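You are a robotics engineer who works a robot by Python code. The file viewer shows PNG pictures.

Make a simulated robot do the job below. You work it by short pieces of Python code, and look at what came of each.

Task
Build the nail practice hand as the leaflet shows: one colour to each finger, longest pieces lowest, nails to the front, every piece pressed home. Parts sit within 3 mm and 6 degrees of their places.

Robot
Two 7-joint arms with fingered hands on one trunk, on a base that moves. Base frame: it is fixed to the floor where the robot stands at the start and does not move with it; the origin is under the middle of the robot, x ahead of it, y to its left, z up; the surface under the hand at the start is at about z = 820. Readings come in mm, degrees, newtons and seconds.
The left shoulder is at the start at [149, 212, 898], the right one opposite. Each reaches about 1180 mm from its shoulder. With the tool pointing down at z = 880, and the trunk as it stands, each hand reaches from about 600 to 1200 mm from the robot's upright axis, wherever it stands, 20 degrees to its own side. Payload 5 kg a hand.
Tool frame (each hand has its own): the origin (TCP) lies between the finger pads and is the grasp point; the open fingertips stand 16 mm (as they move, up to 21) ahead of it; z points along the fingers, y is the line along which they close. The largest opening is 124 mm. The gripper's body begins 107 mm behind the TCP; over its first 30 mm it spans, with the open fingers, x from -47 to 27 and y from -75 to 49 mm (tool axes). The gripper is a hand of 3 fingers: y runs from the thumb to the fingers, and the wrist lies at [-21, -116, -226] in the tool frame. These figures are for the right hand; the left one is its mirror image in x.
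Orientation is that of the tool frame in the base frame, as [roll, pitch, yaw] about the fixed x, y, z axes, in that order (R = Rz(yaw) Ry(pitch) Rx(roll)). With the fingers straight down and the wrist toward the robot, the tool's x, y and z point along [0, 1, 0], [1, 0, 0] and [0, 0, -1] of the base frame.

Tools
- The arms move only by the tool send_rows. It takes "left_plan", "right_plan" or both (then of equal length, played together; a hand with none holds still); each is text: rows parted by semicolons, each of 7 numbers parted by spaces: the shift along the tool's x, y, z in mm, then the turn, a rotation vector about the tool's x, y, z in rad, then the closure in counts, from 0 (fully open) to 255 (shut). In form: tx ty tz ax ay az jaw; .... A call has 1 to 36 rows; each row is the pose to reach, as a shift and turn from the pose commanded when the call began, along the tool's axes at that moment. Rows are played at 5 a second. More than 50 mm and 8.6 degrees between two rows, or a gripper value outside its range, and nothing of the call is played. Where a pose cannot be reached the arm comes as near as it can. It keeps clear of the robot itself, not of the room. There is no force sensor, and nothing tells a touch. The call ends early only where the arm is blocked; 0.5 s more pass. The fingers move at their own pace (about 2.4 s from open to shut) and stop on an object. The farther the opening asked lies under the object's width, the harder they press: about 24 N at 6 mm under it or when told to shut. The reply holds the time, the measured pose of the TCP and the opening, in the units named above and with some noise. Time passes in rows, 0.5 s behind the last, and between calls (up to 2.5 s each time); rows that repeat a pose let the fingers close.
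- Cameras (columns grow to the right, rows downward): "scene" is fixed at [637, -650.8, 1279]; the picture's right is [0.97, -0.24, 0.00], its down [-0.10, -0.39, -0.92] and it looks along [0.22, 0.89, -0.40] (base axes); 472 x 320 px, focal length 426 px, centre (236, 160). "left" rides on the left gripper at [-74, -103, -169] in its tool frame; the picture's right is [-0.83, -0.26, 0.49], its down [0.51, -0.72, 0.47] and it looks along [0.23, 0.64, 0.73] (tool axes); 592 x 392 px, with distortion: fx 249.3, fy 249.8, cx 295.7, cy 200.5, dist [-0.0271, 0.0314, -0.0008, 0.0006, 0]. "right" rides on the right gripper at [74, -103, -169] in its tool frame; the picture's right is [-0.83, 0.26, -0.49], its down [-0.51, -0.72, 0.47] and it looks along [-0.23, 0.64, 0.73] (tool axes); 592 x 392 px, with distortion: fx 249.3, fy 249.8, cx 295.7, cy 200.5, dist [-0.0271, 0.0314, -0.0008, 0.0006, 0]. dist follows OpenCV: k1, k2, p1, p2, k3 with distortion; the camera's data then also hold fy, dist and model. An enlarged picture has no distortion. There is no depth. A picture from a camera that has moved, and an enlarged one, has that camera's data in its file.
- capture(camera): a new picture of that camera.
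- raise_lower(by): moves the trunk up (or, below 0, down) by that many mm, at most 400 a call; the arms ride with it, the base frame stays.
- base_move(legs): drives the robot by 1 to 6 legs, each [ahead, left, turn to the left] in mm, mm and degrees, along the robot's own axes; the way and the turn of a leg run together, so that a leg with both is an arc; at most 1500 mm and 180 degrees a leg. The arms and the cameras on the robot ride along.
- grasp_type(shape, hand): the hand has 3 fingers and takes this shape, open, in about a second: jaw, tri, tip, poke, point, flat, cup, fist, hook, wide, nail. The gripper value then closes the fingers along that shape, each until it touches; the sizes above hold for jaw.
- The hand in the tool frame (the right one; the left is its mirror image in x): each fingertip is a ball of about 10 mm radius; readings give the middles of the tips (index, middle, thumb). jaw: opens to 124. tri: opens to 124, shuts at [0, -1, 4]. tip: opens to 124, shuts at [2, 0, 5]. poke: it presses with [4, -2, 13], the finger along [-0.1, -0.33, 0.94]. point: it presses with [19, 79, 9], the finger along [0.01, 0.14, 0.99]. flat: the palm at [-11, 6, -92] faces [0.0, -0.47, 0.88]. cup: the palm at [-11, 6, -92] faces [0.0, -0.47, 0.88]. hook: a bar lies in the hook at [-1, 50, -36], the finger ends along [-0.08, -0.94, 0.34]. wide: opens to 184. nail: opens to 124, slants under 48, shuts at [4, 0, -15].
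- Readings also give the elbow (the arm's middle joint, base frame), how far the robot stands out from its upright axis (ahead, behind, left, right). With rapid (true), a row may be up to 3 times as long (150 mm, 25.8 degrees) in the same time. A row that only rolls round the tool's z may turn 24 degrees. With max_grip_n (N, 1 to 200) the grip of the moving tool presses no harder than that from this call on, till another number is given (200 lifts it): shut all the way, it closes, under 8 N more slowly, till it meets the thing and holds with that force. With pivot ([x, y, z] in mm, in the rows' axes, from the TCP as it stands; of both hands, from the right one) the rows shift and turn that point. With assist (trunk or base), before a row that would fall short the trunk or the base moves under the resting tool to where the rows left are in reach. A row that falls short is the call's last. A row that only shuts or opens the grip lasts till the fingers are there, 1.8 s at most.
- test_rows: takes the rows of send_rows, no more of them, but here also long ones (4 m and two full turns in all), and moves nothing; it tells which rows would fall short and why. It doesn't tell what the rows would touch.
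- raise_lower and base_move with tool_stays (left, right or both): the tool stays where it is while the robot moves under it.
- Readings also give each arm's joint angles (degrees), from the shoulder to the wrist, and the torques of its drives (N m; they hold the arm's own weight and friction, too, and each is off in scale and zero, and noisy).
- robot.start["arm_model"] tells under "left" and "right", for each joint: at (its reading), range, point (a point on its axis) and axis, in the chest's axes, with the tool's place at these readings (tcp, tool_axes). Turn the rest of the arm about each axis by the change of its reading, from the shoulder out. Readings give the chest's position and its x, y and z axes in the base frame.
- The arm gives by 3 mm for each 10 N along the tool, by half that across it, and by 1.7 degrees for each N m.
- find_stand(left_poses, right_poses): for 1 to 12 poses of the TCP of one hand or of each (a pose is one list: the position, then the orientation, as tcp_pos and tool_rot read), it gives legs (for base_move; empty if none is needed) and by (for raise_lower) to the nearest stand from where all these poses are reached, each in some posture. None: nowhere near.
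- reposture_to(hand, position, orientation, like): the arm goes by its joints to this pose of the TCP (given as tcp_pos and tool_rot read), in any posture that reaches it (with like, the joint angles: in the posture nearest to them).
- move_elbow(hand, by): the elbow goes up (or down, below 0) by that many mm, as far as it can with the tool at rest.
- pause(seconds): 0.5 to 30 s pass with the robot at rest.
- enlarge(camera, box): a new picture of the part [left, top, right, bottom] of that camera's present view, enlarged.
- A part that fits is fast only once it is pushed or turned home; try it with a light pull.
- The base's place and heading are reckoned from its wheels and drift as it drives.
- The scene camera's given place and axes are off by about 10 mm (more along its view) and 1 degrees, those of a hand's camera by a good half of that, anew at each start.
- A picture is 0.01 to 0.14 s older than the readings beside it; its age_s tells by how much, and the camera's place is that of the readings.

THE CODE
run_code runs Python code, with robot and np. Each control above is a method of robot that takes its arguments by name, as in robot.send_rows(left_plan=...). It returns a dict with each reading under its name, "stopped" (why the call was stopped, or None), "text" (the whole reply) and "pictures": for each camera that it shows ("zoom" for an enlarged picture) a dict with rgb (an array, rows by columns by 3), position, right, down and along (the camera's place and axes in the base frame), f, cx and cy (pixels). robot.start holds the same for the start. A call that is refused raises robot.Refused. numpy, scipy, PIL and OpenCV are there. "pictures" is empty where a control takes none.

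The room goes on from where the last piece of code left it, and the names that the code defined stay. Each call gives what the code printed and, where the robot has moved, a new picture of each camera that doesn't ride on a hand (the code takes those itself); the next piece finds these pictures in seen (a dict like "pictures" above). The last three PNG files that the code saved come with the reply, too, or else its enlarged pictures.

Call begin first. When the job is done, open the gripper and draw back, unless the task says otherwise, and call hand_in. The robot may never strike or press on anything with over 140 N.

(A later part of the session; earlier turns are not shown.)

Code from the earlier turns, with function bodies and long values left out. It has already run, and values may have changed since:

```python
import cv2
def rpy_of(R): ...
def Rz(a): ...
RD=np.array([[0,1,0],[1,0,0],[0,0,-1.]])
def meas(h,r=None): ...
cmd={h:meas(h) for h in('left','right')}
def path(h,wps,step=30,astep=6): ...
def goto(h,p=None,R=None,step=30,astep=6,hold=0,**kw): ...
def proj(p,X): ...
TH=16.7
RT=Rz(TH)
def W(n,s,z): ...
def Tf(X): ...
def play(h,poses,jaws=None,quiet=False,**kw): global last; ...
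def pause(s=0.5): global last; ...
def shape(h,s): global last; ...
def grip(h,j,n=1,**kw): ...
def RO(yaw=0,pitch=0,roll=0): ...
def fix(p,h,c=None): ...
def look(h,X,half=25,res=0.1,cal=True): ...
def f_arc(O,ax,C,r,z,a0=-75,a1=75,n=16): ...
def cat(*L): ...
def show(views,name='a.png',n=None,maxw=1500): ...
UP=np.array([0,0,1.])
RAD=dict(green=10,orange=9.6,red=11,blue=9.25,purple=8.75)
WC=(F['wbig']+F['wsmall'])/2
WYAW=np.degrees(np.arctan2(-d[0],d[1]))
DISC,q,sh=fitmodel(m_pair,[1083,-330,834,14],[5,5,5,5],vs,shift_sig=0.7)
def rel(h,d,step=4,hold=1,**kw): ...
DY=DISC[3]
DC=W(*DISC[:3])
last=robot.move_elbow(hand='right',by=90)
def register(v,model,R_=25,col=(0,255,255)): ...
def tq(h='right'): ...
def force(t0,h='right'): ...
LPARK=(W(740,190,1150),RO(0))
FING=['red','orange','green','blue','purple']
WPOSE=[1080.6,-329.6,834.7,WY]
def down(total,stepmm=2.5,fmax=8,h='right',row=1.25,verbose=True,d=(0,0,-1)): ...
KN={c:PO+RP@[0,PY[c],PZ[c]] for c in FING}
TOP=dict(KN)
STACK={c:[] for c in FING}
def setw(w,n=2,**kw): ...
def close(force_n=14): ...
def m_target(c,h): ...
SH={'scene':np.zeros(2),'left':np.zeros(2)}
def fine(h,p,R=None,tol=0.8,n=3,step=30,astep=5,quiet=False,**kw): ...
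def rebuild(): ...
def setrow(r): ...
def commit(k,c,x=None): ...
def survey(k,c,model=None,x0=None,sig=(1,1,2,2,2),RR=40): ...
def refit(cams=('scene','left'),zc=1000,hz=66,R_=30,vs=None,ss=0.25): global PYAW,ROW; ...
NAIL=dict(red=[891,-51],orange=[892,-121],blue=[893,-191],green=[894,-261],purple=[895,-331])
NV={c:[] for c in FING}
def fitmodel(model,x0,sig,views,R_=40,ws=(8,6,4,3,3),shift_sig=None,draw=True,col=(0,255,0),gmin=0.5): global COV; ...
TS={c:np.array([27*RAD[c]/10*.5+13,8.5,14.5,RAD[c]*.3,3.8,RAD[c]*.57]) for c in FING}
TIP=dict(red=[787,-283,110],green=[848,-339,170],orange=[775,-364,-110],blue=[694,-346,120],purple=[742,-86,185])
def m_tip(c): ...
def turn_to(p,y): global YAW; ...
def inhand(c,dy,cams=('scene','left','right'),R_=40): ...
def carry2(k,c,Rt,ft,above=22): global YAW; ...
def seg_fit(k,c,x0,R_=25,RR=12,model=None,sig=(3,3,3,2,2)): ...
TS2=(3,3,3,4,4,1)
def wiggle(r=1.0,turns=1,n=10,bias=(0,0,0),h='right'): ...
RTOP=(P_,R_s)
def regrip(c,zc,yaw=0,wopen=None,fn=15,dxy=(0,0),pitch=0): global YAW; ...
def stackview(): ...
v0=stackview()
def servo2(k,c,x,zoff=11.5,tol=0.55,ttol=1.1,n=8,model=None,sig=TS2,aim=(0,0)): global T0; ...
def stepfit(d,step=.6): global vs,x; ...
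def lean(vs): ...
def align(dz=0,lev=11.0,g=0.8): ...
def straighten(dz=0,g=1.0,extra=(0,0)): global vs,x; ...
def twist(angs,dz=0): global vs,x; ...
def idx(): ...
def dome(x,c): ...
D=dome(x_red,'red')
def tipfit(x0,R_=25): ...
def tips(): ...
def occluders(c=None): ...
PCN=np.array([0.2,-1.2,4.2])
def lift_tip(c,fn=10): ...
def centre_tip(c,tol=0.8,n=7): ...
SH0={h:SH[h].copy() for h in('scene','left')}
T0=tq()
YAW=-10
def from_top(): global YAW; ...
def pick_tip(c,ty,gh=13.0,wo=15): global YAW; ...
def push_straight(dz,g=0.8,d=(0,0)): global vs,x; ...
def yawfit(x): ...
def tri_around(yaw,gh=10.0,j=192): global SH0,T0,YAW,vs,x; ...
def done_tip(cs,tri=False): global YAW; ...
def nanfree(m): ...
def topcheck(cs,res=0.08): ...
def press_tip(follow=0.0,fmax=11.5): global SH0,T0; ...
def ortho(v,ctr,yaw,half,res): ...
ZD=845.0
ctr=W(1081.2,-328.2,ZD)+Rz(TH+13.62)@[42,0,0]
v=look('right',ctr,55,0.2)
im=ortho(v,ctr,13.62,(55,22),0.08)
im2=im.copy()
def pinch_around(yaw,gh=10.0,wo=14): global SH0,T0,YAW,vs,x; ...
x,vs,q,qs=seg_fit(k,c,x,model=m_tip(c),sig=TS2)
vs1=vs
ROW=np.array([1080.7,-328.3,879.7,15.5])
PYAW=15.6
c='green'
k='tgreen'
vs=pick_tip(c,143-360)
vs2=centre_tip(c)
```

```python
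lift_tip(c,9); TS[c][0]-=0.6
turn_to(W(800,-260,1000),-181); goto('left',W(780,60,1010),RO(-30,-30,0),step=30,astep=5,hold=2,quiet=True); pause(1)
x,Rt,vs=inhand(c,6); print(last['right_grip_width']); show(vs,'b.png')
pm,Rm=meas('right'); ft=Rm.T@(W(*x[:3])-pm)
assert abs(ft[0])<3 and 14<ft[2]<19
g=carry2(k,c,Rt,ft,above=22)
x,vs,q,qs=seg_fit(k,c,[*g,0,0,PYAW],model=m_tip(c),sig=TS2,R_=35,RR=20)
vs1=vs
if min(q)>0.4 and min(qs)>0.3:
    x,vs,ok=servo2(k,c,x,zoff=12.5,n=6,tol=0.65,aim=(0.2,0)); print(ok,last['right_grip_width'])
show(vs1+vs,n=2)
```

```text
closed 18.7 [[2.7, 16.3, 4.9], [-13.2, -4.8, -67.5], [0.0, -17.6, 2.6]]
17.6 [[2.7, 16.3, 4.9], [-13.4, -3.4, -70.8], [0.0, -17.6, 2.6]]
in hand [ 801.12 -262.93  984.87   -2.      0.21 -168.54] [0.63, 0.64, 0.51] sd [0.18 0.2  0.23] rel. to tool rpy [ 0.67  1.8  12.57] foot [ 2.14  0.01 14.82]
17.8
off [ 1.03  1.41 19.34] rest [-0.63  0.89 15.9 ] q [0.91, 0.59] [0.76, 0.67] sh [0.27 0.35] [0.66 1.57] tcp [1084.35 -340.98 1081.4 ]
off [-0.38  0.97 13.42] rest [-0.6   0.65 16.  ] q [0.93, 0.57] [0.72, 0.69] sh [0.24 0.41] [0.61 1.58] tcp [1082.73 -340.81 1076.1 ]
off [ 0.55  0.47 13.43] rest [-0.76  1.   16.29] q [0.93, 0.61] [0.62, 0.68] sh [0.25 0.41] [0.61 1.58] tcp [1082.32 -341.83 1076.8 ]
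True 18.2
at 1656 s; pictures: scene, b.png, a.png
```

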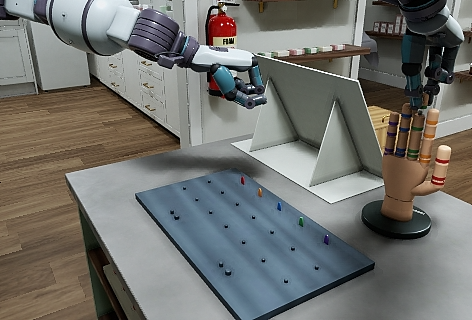

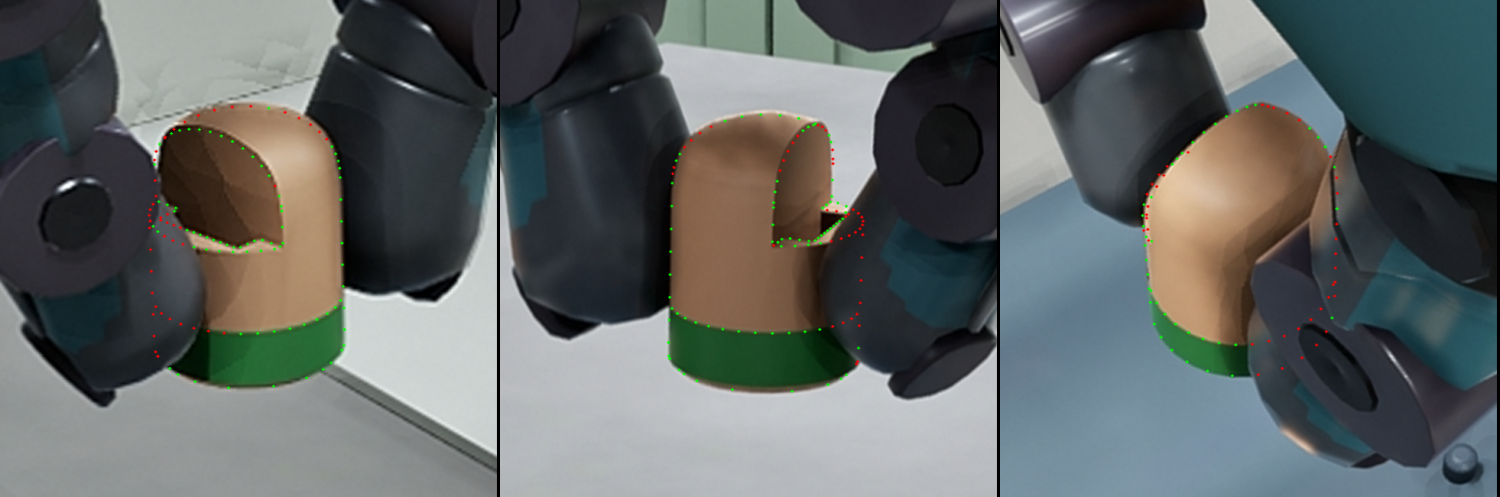

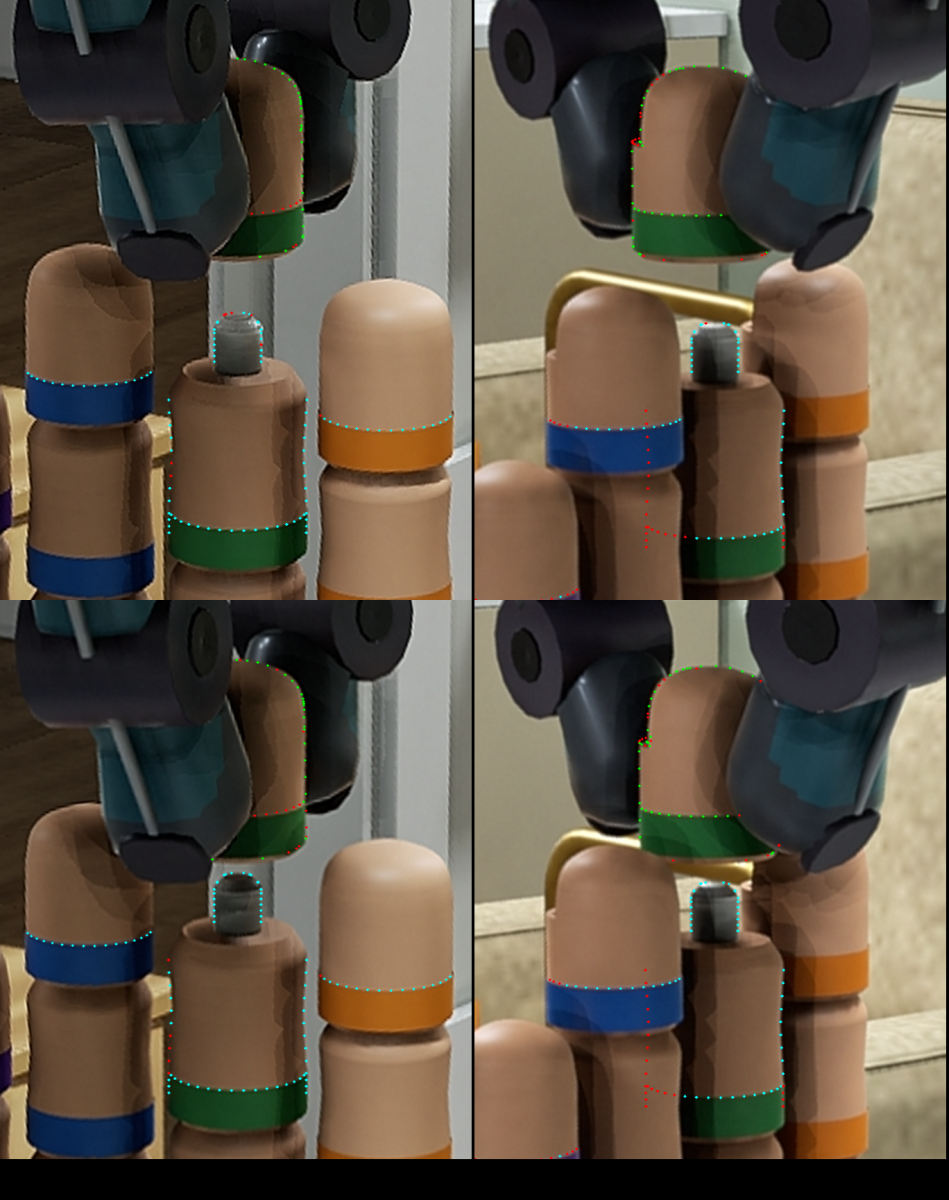

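```python
ok=press_tip(); print(ok); show(vs)
```

```text
F [1.06 0.73 0.8 ] w 18.2
off [0.6  0.2  8.07] rest [-2.83  1.35 16.19] q [0.82, 0.48] [0.7, 0.7] sh [0.3  0.37] [0.5  1.55] tcp [1083.13 -341.56 1071.  ]
   lean [0.14 0.03]
F [3.18 0.5  2.2 ] w 18.4
off [0.54 0.2  7.41] rest [-3.89  2.02 15.56] q [0.74, 0.51] [0.66, 0.67] sh [0.19 0.42] [0.69 1.55] tcp [1081.92 -341.09 1068.5 ]
   lean [-0.12 -0.01]
closed 17.4 [[1.9, 15.8, 5.1], [-13.4, -3.4, -70.8], [-0.3, -17.6, 3.2]]
off [0.63 0.12 7.09] rest [-3.03  0.81 15.6 ] q [0.72, 0.52] [0.64, 0.69] sh [0.1  0.44] [0.66 1.62] tcp [1083.1  -342.38 1068.7 ]
   F [3.57 0.89 1.82] w 17.1 lean [-0.17  0.06] [[2.5, 15.8, 5.2], [-13.4, -3.4, -70.8], [-0.3, -17.6, 3.2]]
off [0.56 0.1  5.88] rest [-0.48  0.09 15.62] q [0.68, 0.45] [0.64, 0.62] sh [0.21 0.4 ] [-0.09  0.16] tcp [1084.28 -341.9  1067.6 ]
   F [5.07 1.45 3.64] w 17.5 lean [0.57 0.45] [[2.5, 15.8, 5.2], [-13.4, -3.4, -70.8], [-0.3, -17.6, 3.2]]
off [0.69 0.33 5.63] rest [-1.27 -0.16 15.47] q [0.68, 0.43] [0.62, 0.59] sh [0.18 0.39] [-0.1   0.12] tcp [1084.27 -341.58 1067.2 ]
   F [3.4  0.83 5.36] w 17.5 lean [0.55 0.47] [[2.5, 15.8, 5.2], [-13.4, -3.4, -70.8], [-0.3, -17.6, 3.2]]
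off [0.61 0.11 5.25] rest [-0.79 -0.09 15.64] q [0.73, 0.43] [0.69, 0.62] sh [0.31 0.31] [-0.26  0.09] tcp [1084.11 -341.43 1066.  ]
   F [4.05 1.46 5.69] w 17.6 lean [0.8  0.49] [[2.5, 15.8, 5.2], [-13.4, -3.4, -70.8], [-0.3, -17.6, 3.2]]
off [0.59 0.25 3.12] rest [-0.71 -0.4  15.61] q [0.66, 0.39] [0.69, 0.56] sh [0.29 0.32] [-0.39  0.09] tcp [1083.94 -342.01 1065.2 ]
   F [3.75 1.45 5.04] w 17.2 lean [0.89 0.58] [[2.5, 15.8, 5.2], [-13.4, -3.4, -70.8], [-0.3, -17.6, 3.2]]
off [0.55 0.24 1.03] rest [-0.05 -0.4  15.57] q [0.69, 0.4] [0.68, 0.59] sh [0.59 0.06] [-0.83 -0.05] tcp [1084.3  -341.49 1062.8 ]
   F [4.   1.15 6.81] w 15.7 lean [1.51 0.65] [[3.3, 17.3, 5.1], [-13.4, -3.4, -70.8], [1.4, -16.8, 2.8]]
off [0.88 0.34 0.98] rest [-1.58 -1.02 15.54] q [0.69, 0.44] [0.68, 0.68] sh [0.67 0.08] [0.32 0.81] tcp [1084.25 -341.68 1062.4 ]
   F [2.58 0.38 9.56] w 15.7 lean [ 0.6  -0.09] [[3.3, 17.3, 5.1], [-13.4, -3.4, -70.8], [1.4, -16.8, 2.8]]
off [0.85 0.38 1.04] rest [-2.18 -1.14 15.37] q [0.66, 0.41] [0.72, 0.54] sh [0.36 0.38] [0.98 0.99] tcp [1083.03 -342.26 1059.6 ]
   F [2.22 0.49 8.56] w 15.7 lean [-0.22 -0.3 ] [[3.3, 17.3, 5.1], [-13.4, -3.4, -70.8], [1.4, -16.8, 2.8]]
off [0.61 0.26 1.  ] rest [-0.58 -0.81 15.6 ] q [0.62, 0.37] [0.66, 0.59] sh [0.56 0.37] [1.08 0.93] tcp [1082.57 -341.7  1057.2 ]
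   F [5.52 2.36 4.41] w 15.5 lean [-0.15 -0.48] [[2.9, 16.0, 4.0], [-13.4, -3.4, -70.8], [1.4, -16.8, 2.8]]
False
at 1675 s; pictures: scene, a.png
```

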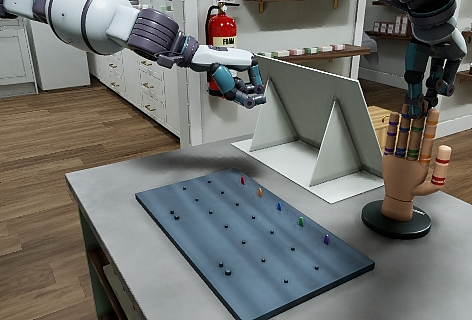

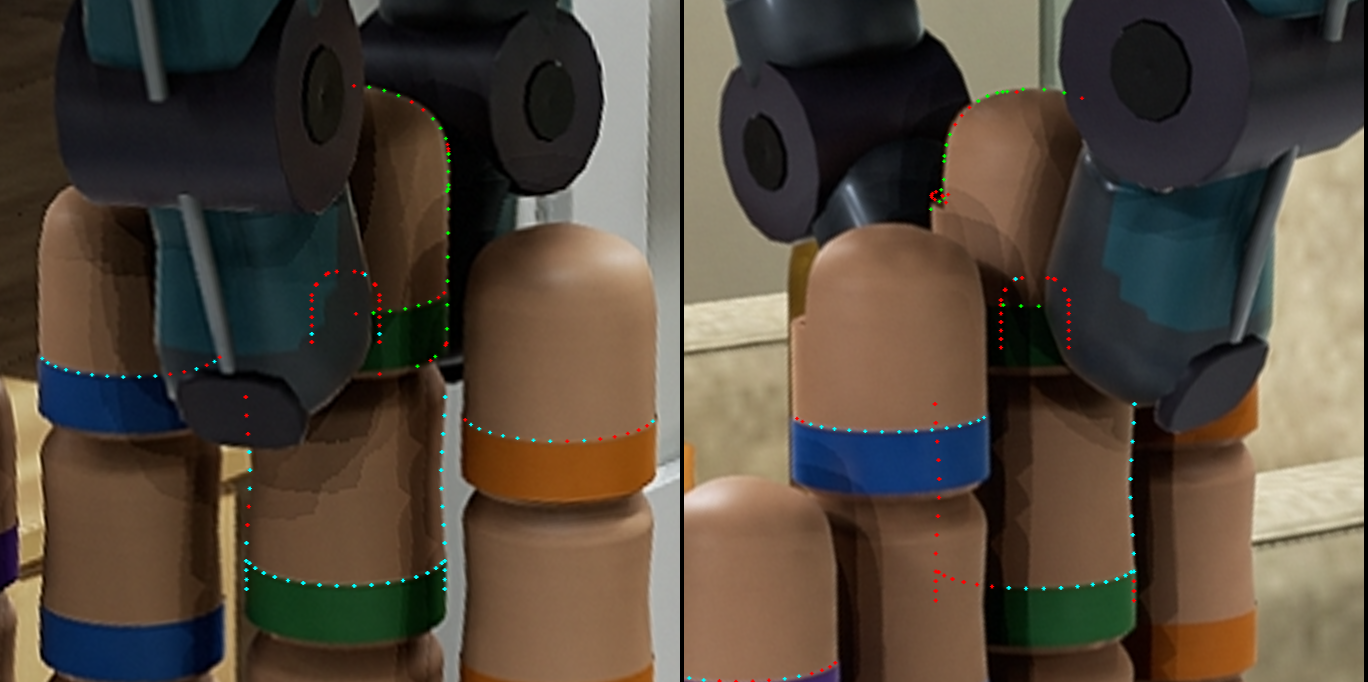

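```python
rel('right',(0,0,3.5),step=1.5,quiet=True); setw(2*RAD[c]+14,2); pause(.5); rel('right',(0,0,45),step=6,quiet=True); p=Tf(meas('right')[0]); goto('right',W(p[0]-25,p[1]-10,1150),RO(-5),step=12,astep=3,quiet=True); pause(.5)
xs,vs=survey(k,c,model=m_tip(c),x0=[*Tf(TOP[c]+[0,0,1]),0,0,PYAW],sig=(1,1,2,3,3,1)); show(vs,'a.png')
goto('right',W(1100,-460,1150),RO(-10),step=20,astep=4,quiet=True); goto('right',RTOP[0]+W(-12,50,50),RTOP[1],step=20,astep=4,hold=2,quiet=True); YAW=-10; pause(.5)
vs=topcheck(FING); show(vs,'b.png',n=3)
```

```text
SEAT tgreen off [0.72 0.25 1.22] rest [-2.32 -0.74 15.5 ] q [0.91, 0.5] [0.76, 0.5] sh [0.23 0.38] [0.23 0.65]
red yaw 16.09 off [-0.41 -0.22] [0.76]
orange yaw 16.97 off [-0.32 -0.36] [0.85]
green yaw 14.67 off [-0.24 -0.4 ] [0.84]
blue yaw 17.12 off [-0.04 -0.42] [0.86]
purple yaw 13.65 off [ 0.04 -0.23] [0.86]
row yaw 15.36255680095624 origin 1080.9265659526168 -328.8984733286688 tips rel. to row [ 0.73  1.61 -0.69  1.76 -1.72]
at 1686 s; pictures: scene, a.png, b.png
```

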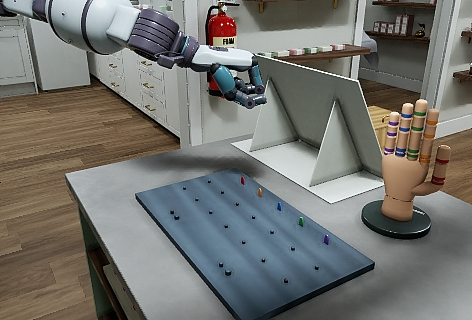

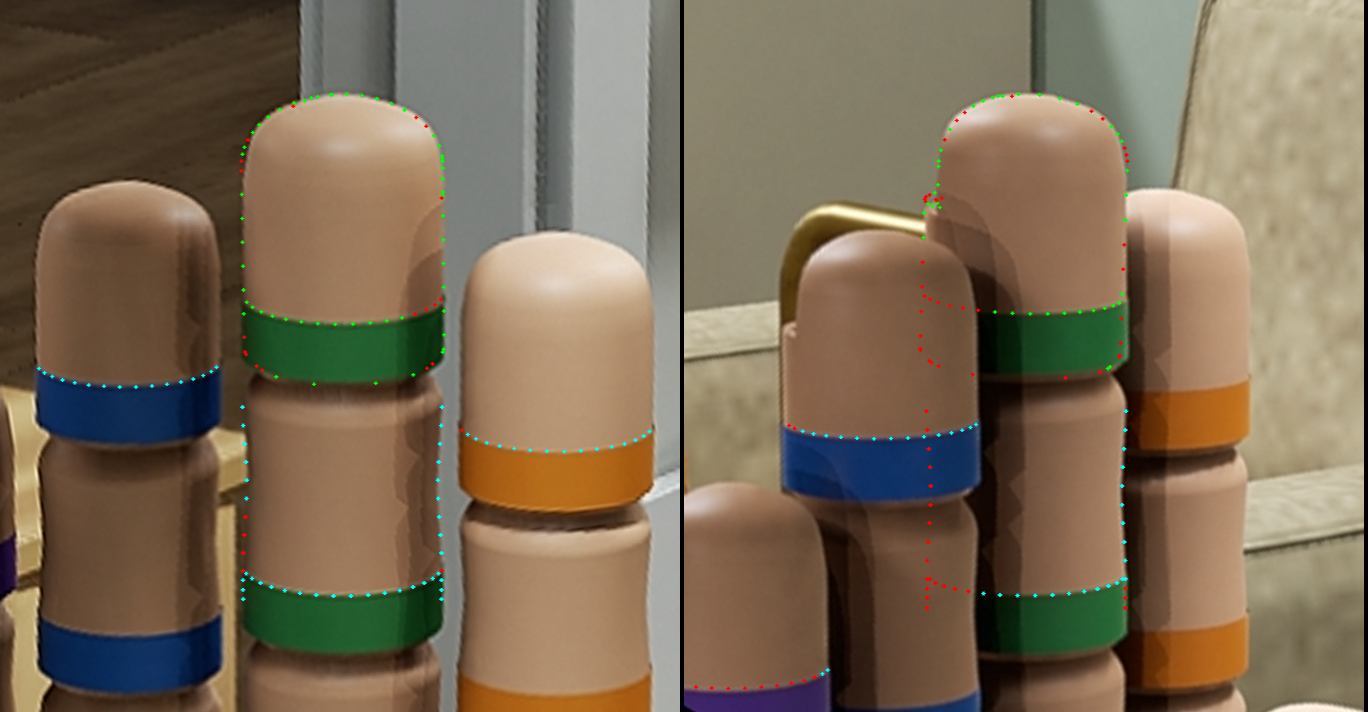

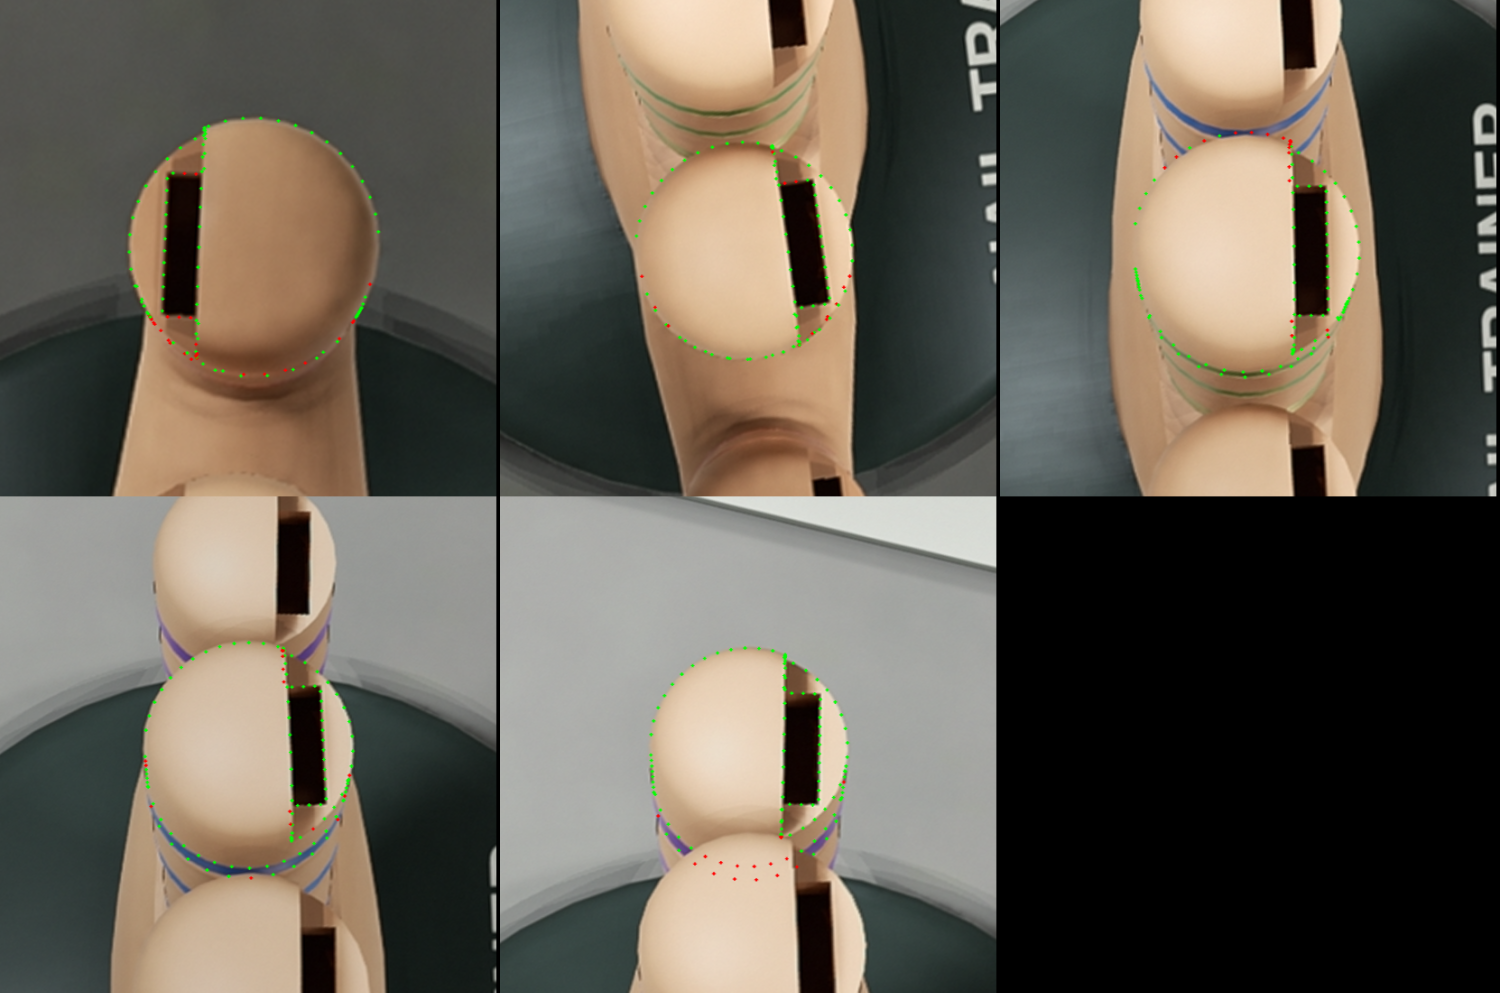

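```python
commit('tgreen','green'); ROW=np.array([1081.0,-328.75,879.7,15.45]); PYAW=15.45; setrow(ROW); rebuild()
TYAW=dict(zip(FING,[0.73,1.61,-0.69,1.8,-1.7]))
goto('right',W(1100,-440,1150),RO(0),step=20,astep=4,quiet=True); YAW=0
shape('right','poke'); grip('right',255,4,max_grip_n=24); pause(.5); print(last['right_fingertips'])
def poke_over(P,yaw=12,above=6):
    R=RO(yaw); f=np.array(last['right_fingertips'][0]); t=P+[0,0,9+above]+W(-0.5,1.0,0)-R@f
    p0=meas('right')[0]; zs=1125
    play('right',path('right',[(np.r_[p0[:2],max(p0[2],zs)],None),(np.r_[t[:2],zs],R)],step=15,astep=4),quiet=True)
    fine('right',t+[0,0,12],R,step=8,n=1,tol=1.2,quiet=True); fine('right',t,R,step=4,n=3,tol=0.8)
def colfit(c,vs=None,zc=None):
    "heights of each piece of finger c over its model place, from the scene picture"
    z0=KN[c][2]-12; z1=TOP[c][2]+34; v=look('scene',np.r_[TOP[c][:2],(z0+z1)/2],(24,(z1-z0)/2),0.1); out=[]
    for O,b,r in [(KN[c],-2.6,RAD[c]+.1)]+[(O,6,RAD[c]) for _,O,_ in STACK[c]]:
        m=lambda x,C,j: f_arc(O+[0,0,x[0]],UP,C,r,b,-50,50,16)
        xx,q,sh=fitmodel(m,[0],[2],[v],R_=0,ws=(14,8,5,3)); out.append(xx[0])
    return np.array(out),v
c='green'; k='tgreen'
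b0,v0=colfit(c); print('before',b0,np.diff(b0))
D=TOP[c]+[0,0,0.8+TS[c][0]]+Rz(TH+PYAW)@[-1.0,0,0]
poke_over(D); T0=tq()
vs=[look(h,D+[0,0,2],(35,35),0.1) for h in('scene','left')]; show(vs+[v0])
```

```text
[[5.2, 1.2, 3.5], [-12.4, -4.1, -55.7], [8.2, -5.2, -49.6]]
Traceback (most recent call last):
  File "code178", line 18, in <module>
    b0,v0=colfit(c); print('before',b0,np.diff(b0))
          ~~~~~~^^^
  File "code178", line 15, in colfit
    xx,q,sh=fitmodel(m,[0],[2],[v],R_=0,ws=(14,8,5,3)); out.append(xx[0])
            ~~~~~~~~^^^^^^^^^^^^^^^^^^^^^^^^^^^^^^^^^^
  File "code89", line 13, in fitmodel
    P,N,vis=M(x,v['position'],k); ub,n=imgpts(v,P,N); e,g=edges(v,ub+sh[k]+(pre[k] if it==0 else 0),n,w); E.append((e,n,np.minimum(g/2,1)*(g>gmin)*vis,vis))
                                       ~~~~~~^^^^^^^
  File "code32", line 37, in imgpts
    u=proj(v,P); n=proj(v,P+0.05*N)-u; return u,n/np.linalg.norm(n,axis=1)[:,None]
                            ~~~~^~
TypeError: can't multiply sequence by non-int of type 'float'
at 1691 s; pictures: scene, 3697_zoom.png
```

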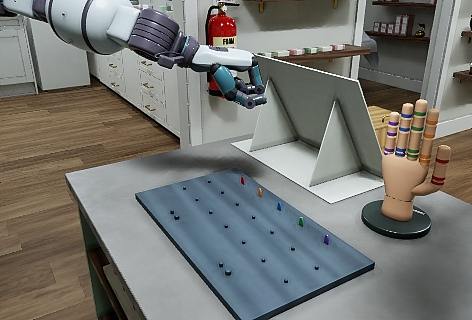

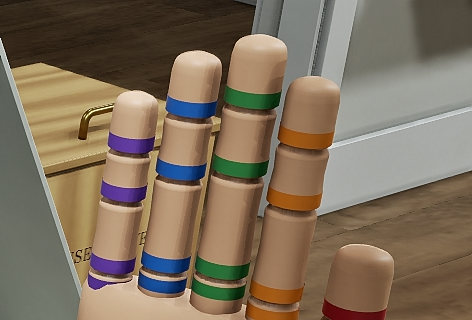

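```python
def colfit(c):
    "heights of each piece of finger c over its model place, from the scene picture"
    out=[]
    for O,b,r in [(KN[c],-2.6,RAD[c]+.1)]+[(O,6,RAD[c]) for _,O,_ in STACK[c]]:
        v=look('scene',O+[0,0,b],(16,12),0.1); v['cx']+=SH['scene'][0]*10
        m=lambda x,C,j: cat(f_arc(O+[0,0,x[0]],UP,C,r,b,-45,45,16))
        xx,q,sh=fitmodel(m,[-0.3],[2],[v],R_=0,ws=(12,8,5,3)); out.append(xx[0])
    return np.array(out)
B0={d:colfit(d) for d in FING}
for d in FING: print(d,B0[d],np.diff(B0[d]))
D=TOP[c]+[0,0,0.8+TS[c][0]]+Rz(TH+PYAW)@[-1.0,0,0]
poke_over(D); T0=tq()
vs=[look(h,D+[0,0,2],(35,35),0.1) for h in('scene','left')]; show(vs)
```

```text
red [-0.4  -0.34 -0.52] [ 0.06 -0.18]
orange [-0.27 -0.27 -0.23 -0.46] [-0.    0.05 -0.23]
green [-0.3  -0.25 -0.31 -0.4 ] [ 0.05 -0.06 -0.1 ]
blue [-0.32 -0.31 -0.26 -0.32] [ 0.01  0.05 -0.06]
purple [-0.35 -0.33 -0.41 -0.59] [ 0.02 -0.07 -0.19]
right at [1083.2  -343.77 1092.5 ] miss [ 0.43  1.63 -0.05] rot [0.17 0.14 0.1 ] w 0.1 n 3
at 1700 s; pictures: scene, a.png
```

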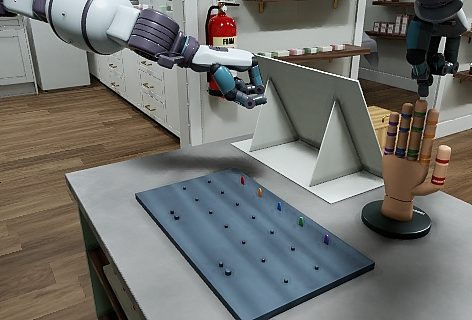

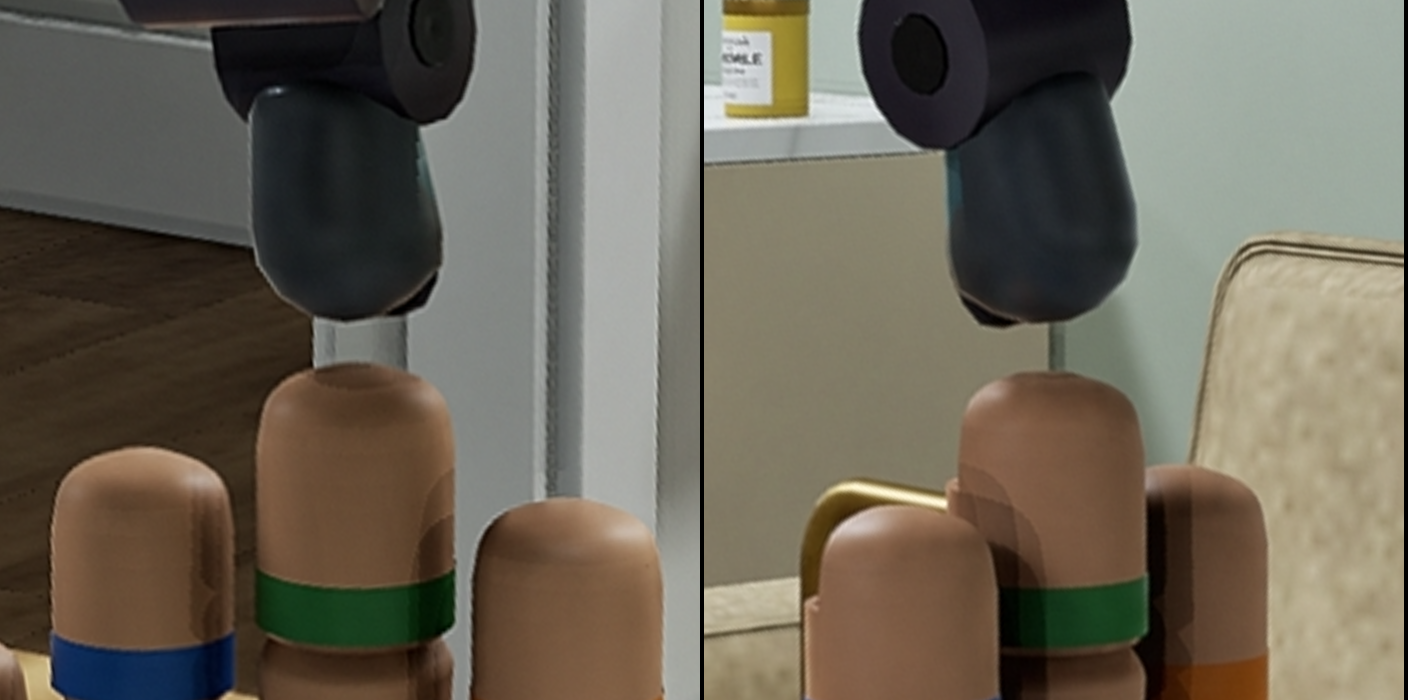

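```python
rel('right',(0,-0.7,-4),step=1.5,quiet=True); pause(.5)
for fm in (10,16,22):
    log=down(12,1.5,fmax=fm,row=.75,verbose=False); pause(.5); b=colfit(c); print(log[-1],'bands',b-B0[c],last['right_fingertips'][0])
vs=[look(h,D+[0,0,-5],(35,35),0.1) for h in('scene','left')]; show(vs)
rel('right',(0,0,25),step=3,quiet=True); pause(.5); print('after',colfit(c)-B0[c])
```

```text
[   9.   1083.   -346.53 1085.7    -1.23   -0.84   10.27] bands [-0.17 -0.15 -0.21 -0.38] [5.5, 1.0, 3.9]
[   6.   1082.29 -344.02 1085.7    -0.83   -1.45   17.23] bands [0.03 0.05 0.11 0.04] [4.5, 2.2, 3.7]
[   4.5  1081.23 -345.47 1084.5     0.23   -0.59   22.8 ] bands [ 0.02  0.04  0.09 -0.01] [4.1, 4.0, 5.4]
after [-0.02  0.01 -0.01 -0.11]
at 1717 s; pictures: scene, a.png
```

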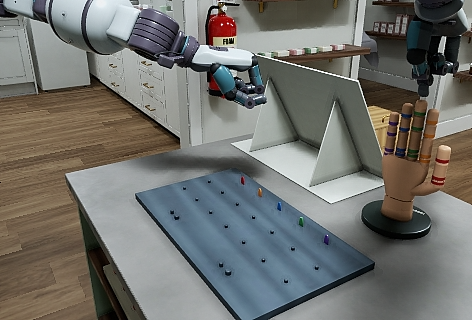

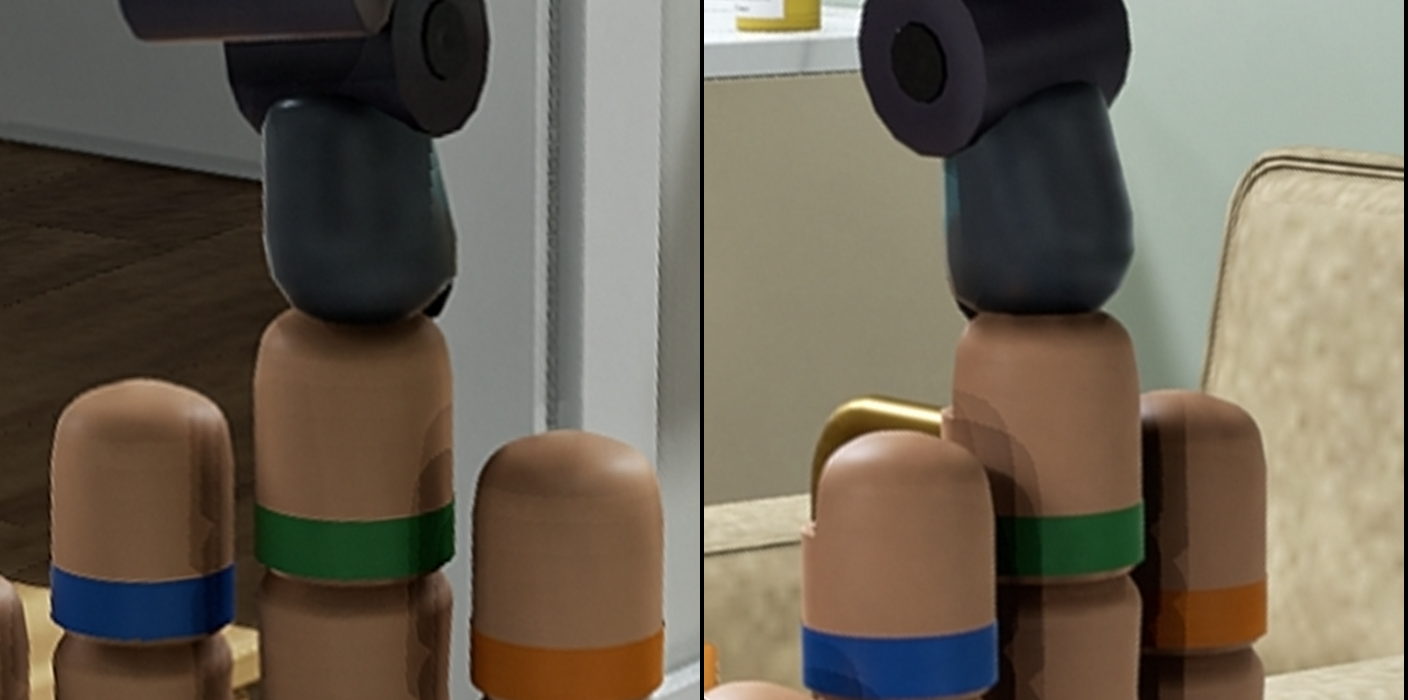

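```python
VV=[]
for c,fm in (('blue',16),('orange',13),('purple',13)):
    D=TOP[c]+[0,0,0.8+TS[c][0]]+Rz(TH+PYAW)@[-1.0,{'blue':0.5,'orange':-0.5,'purple':0.5}[c],0]
    poke_over(D); T0=tq(); rel('right',(0,0,-4),step=1.5,quiet=True)
    log=down(9,1.5,fmax=6,row=.75,verbose=False); pause(.5)
    v=look('scene',D+[0,0,-5],(35,40),0.1); v['cx']+=SH['scene'][0]*10; q,s=register(v,m_target(c,'scene'),45); print(c,log[-1],'shift',s,q)
    if abs(s[0])>2.5: VV.append(v); rel('right',(0,0,25),step=3,quiet=True); continue
    log=down(12,1.5,fmax=fm,row=.75,verbose=False); pause(.5)
    v=look('scene',D+[0,0,-5],(35,40),0.1); v['cx']+=SH['scene'][0]*10; q,s=register(v,m_target(c,'scene'),45); print(c,log[-1],'shift',s,q); VV.append(v)
    rel('right',(0,0,25),step=3,quiet=True); pause(.5); b=colfit(c); print('after',b-B0[c],np.diff(b))
show([v['rgb'] for v in VV])
```

```text
right at [1077.06 -321.78 1082.6 ] miss [ 0.46 -0.07  0.41] rot [-0.02  0.1  -0.  ] w 0.1 n 3
blue [   9.   1077.81 -321.37 1074.8     0.22    0.02    7.69] shift [-0.35  0.62] 1.0
blue [   7.5  1077.65 -321.22 1073.9     4.78    0.82   16.37] shift [-1.46  0.87] 0.84
after [-0.02 -0.   -0.   -0.22] [ 0.03  0.05 -0.28]
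right at [1088.2  -367.82 1080.6 ] miss [-0.38 -0.8  -0.89] rot [-0.1  -0.02  0.1 ] w 0.1 n 3
orange [   7.5  1089.28 -367.   1074.5     3.34    0.22    8.99] shift [-0.39  0.72] 0.66
orange [   9.   1089.79 -368.09 1070.9     2.1    -2.3    13.18] shift [-8.48  3.99] 0.61
after [ 0.1   0.08  0.04 -0.01] [-0.02  0.01 -0.27]
right at [1069.56 -300.84 1062.4 ] miss [ 0.64 -0.25  0.27] rot [ 0.12 -0.08 -0.  ] w 0.1 n 1
purple [   6.   1067.88 -299.5  1055.7     5.28    2.01    6.24] shift [-4.09  1.17] 0.75
at 1780 s; pictures: scene, a.png
```

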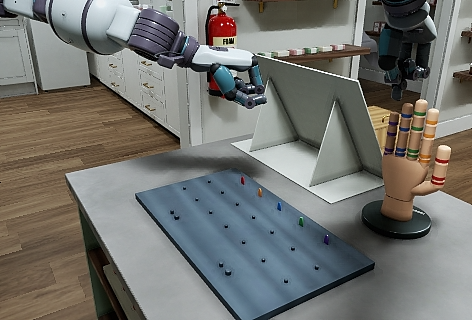

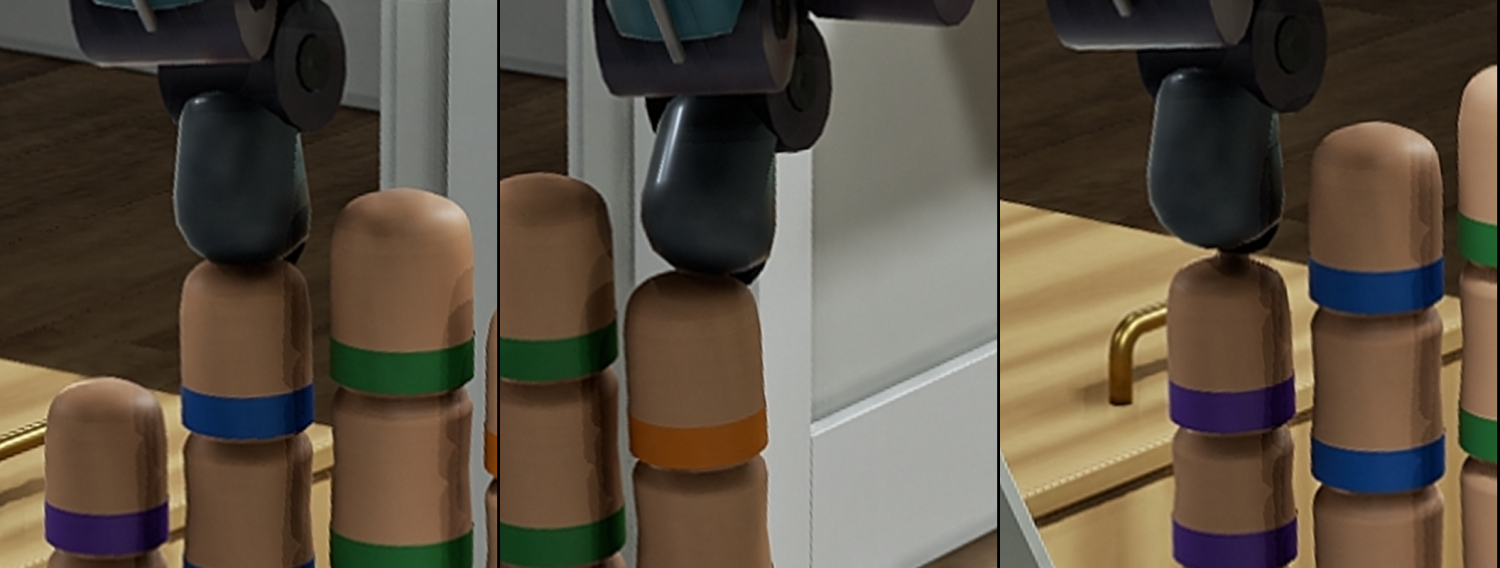

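```python
goto('right',cmd['right'][0]+[0,0,50],None,step=12,quiet=True); goto('right',W(1070,-400,1150),RO(0),step=15,quiet=True); pause(.5)
vs=refit(zc=1005,hz=75); show(vs,'a.png')
for d in FING: b=colfit(d); print(d,b,np.diff(b))
show([look(h,W(1081,-329,865),(70,45),0.1) for h in('scene','left')],'b.png')
```

```text
ROW [1081.12 -328.45  879.43   15.23] [0.78, 0.53] [-0.05 -0.13  0.14 -0.07]
red [-0.05  0.   -0.19] [ 0.05 -0.19]
orange [ 0.1   0.08  0.11 -0.16] [-0.02  0.03 -0.26]
green [ 0.04  0.11  0.04 -0.15] [ 0.08 -0.08 -0.18]
blue [ 0.03  0.07  0.08 -0.16] [ 0.04  0.01 -0.24]
purple [ 0.03  0.02 -0.06 -0.27] [-0.01 -0.08 -0.21]
at 1784 s; pictures: scene, a.png, b.png
```

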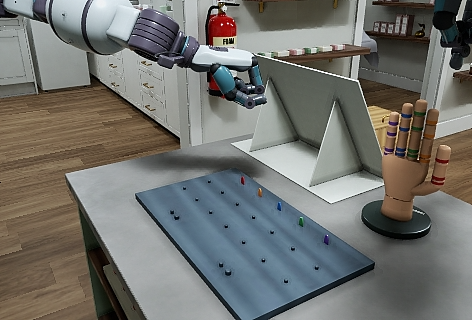

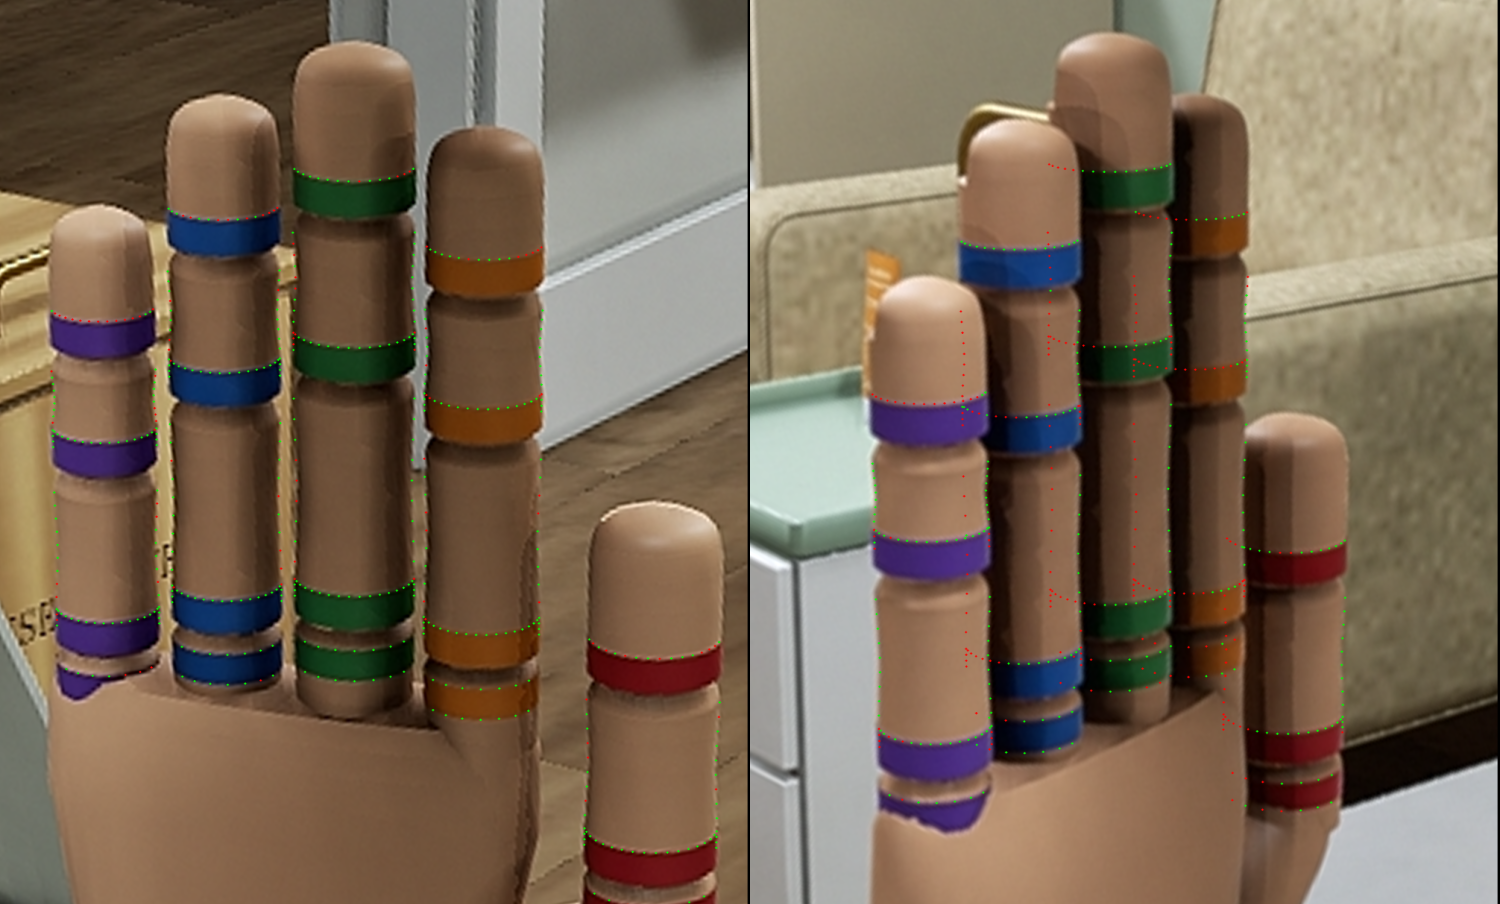

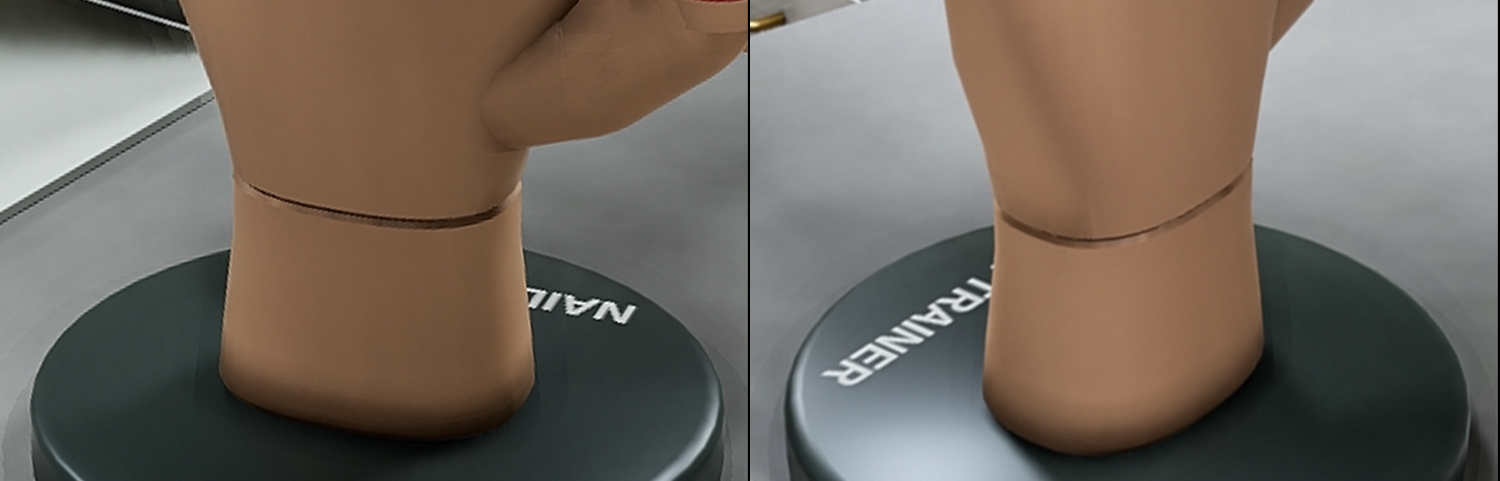

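```python
print(NAIL); print(type(NV), len(NV))
import glob,os
print(sorted([f for f in os.listdir('.') if not f[0].isdigit()])[:60], len(os.listdir('.')))
goto('left',*LPARK,step=35,quiet=True)
goto('right',W(950,-380,1150),RO(0),step=25,quiet=True); shape('right','tip'); setw(20,3)
goto('right',W(900,-330,930),RO(0),step=25,hold=2,quiet=True); pause(.5)
vs=[look(h,W(*NAIL[d][:2],843),(13,16),0.05) for d in ('purple','green') for h in('scene','right')]
show(vs,n=4)
```

```text
{'red': [891, -51], 'orange': [892, -121], 'blue': [893, -191], 'green': [894, -261], 'purple': [895, -331]}
<class 'dict'> 5
['.link', '.mark', '.new', '.shown', 'a.png', 'b.png', 'c.png', 'cal.pkl', 'l.png', 'now.json', 'pics', 'printed.txt', 'r.png', 'z.png'] 14
at 1795 s; pictures: scene, a.png
```

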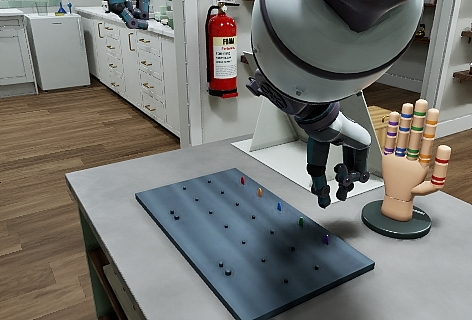

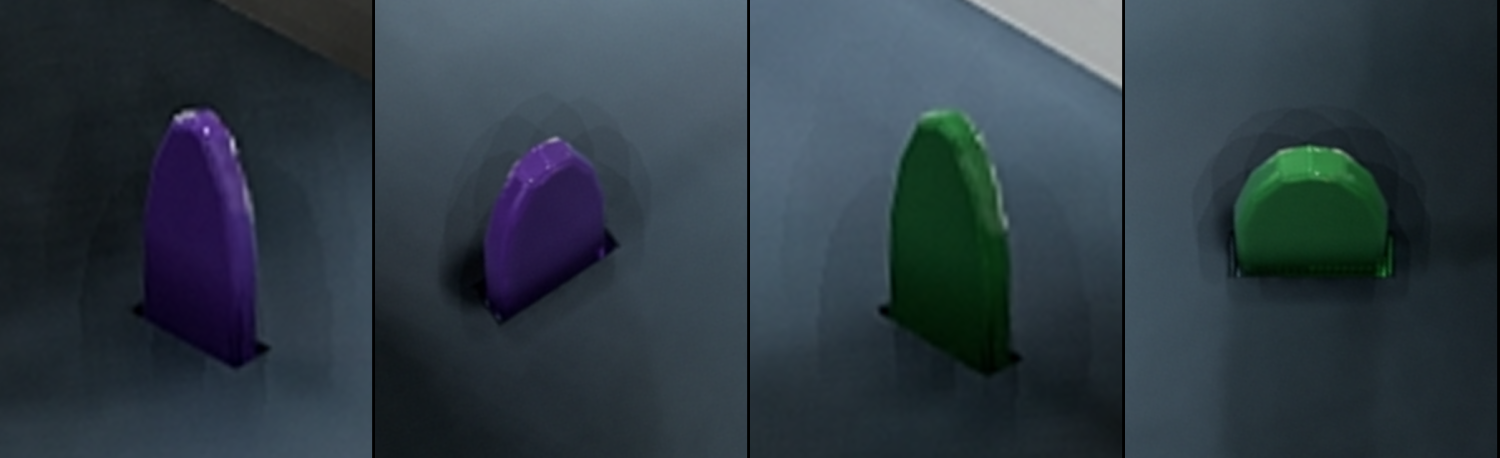

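```python
turn_to(W(860,-280,1000),-180); goto('right',W(900,-250,915),RO(-180,0,0),step=20,hold=2,quiet=True); pause(.5)
NV2={d:look('right',W(*NAIL[d][:2],843),(13,16),0.05) for d in ('purple','green')}
print([Tf(v_['position']) for v_ in NV2.values()])
goto('left',W(880,40,900),RO(-60,-35,0),step=30,astep=5,hold=2,quiet=True); pause(.5)
NV3={d:look('left',W(*NAIL[d][:2],843),(13,16),0.05) for d in ('red','orange')}
print([Tf(v_['position']) for v_ in NV3.values()])
show(list(NV2.values())+list(NV3.values()),n=4)
```

```text
[array([1007.27, -321.11, 1080.03]), array([1007.27, -321.11, 1080.03])]
[array([723.33, 168.76, 987.68]), array([723.33, 168.76, 987.68])]
at 1810 s; pictures: scene, a.png
```

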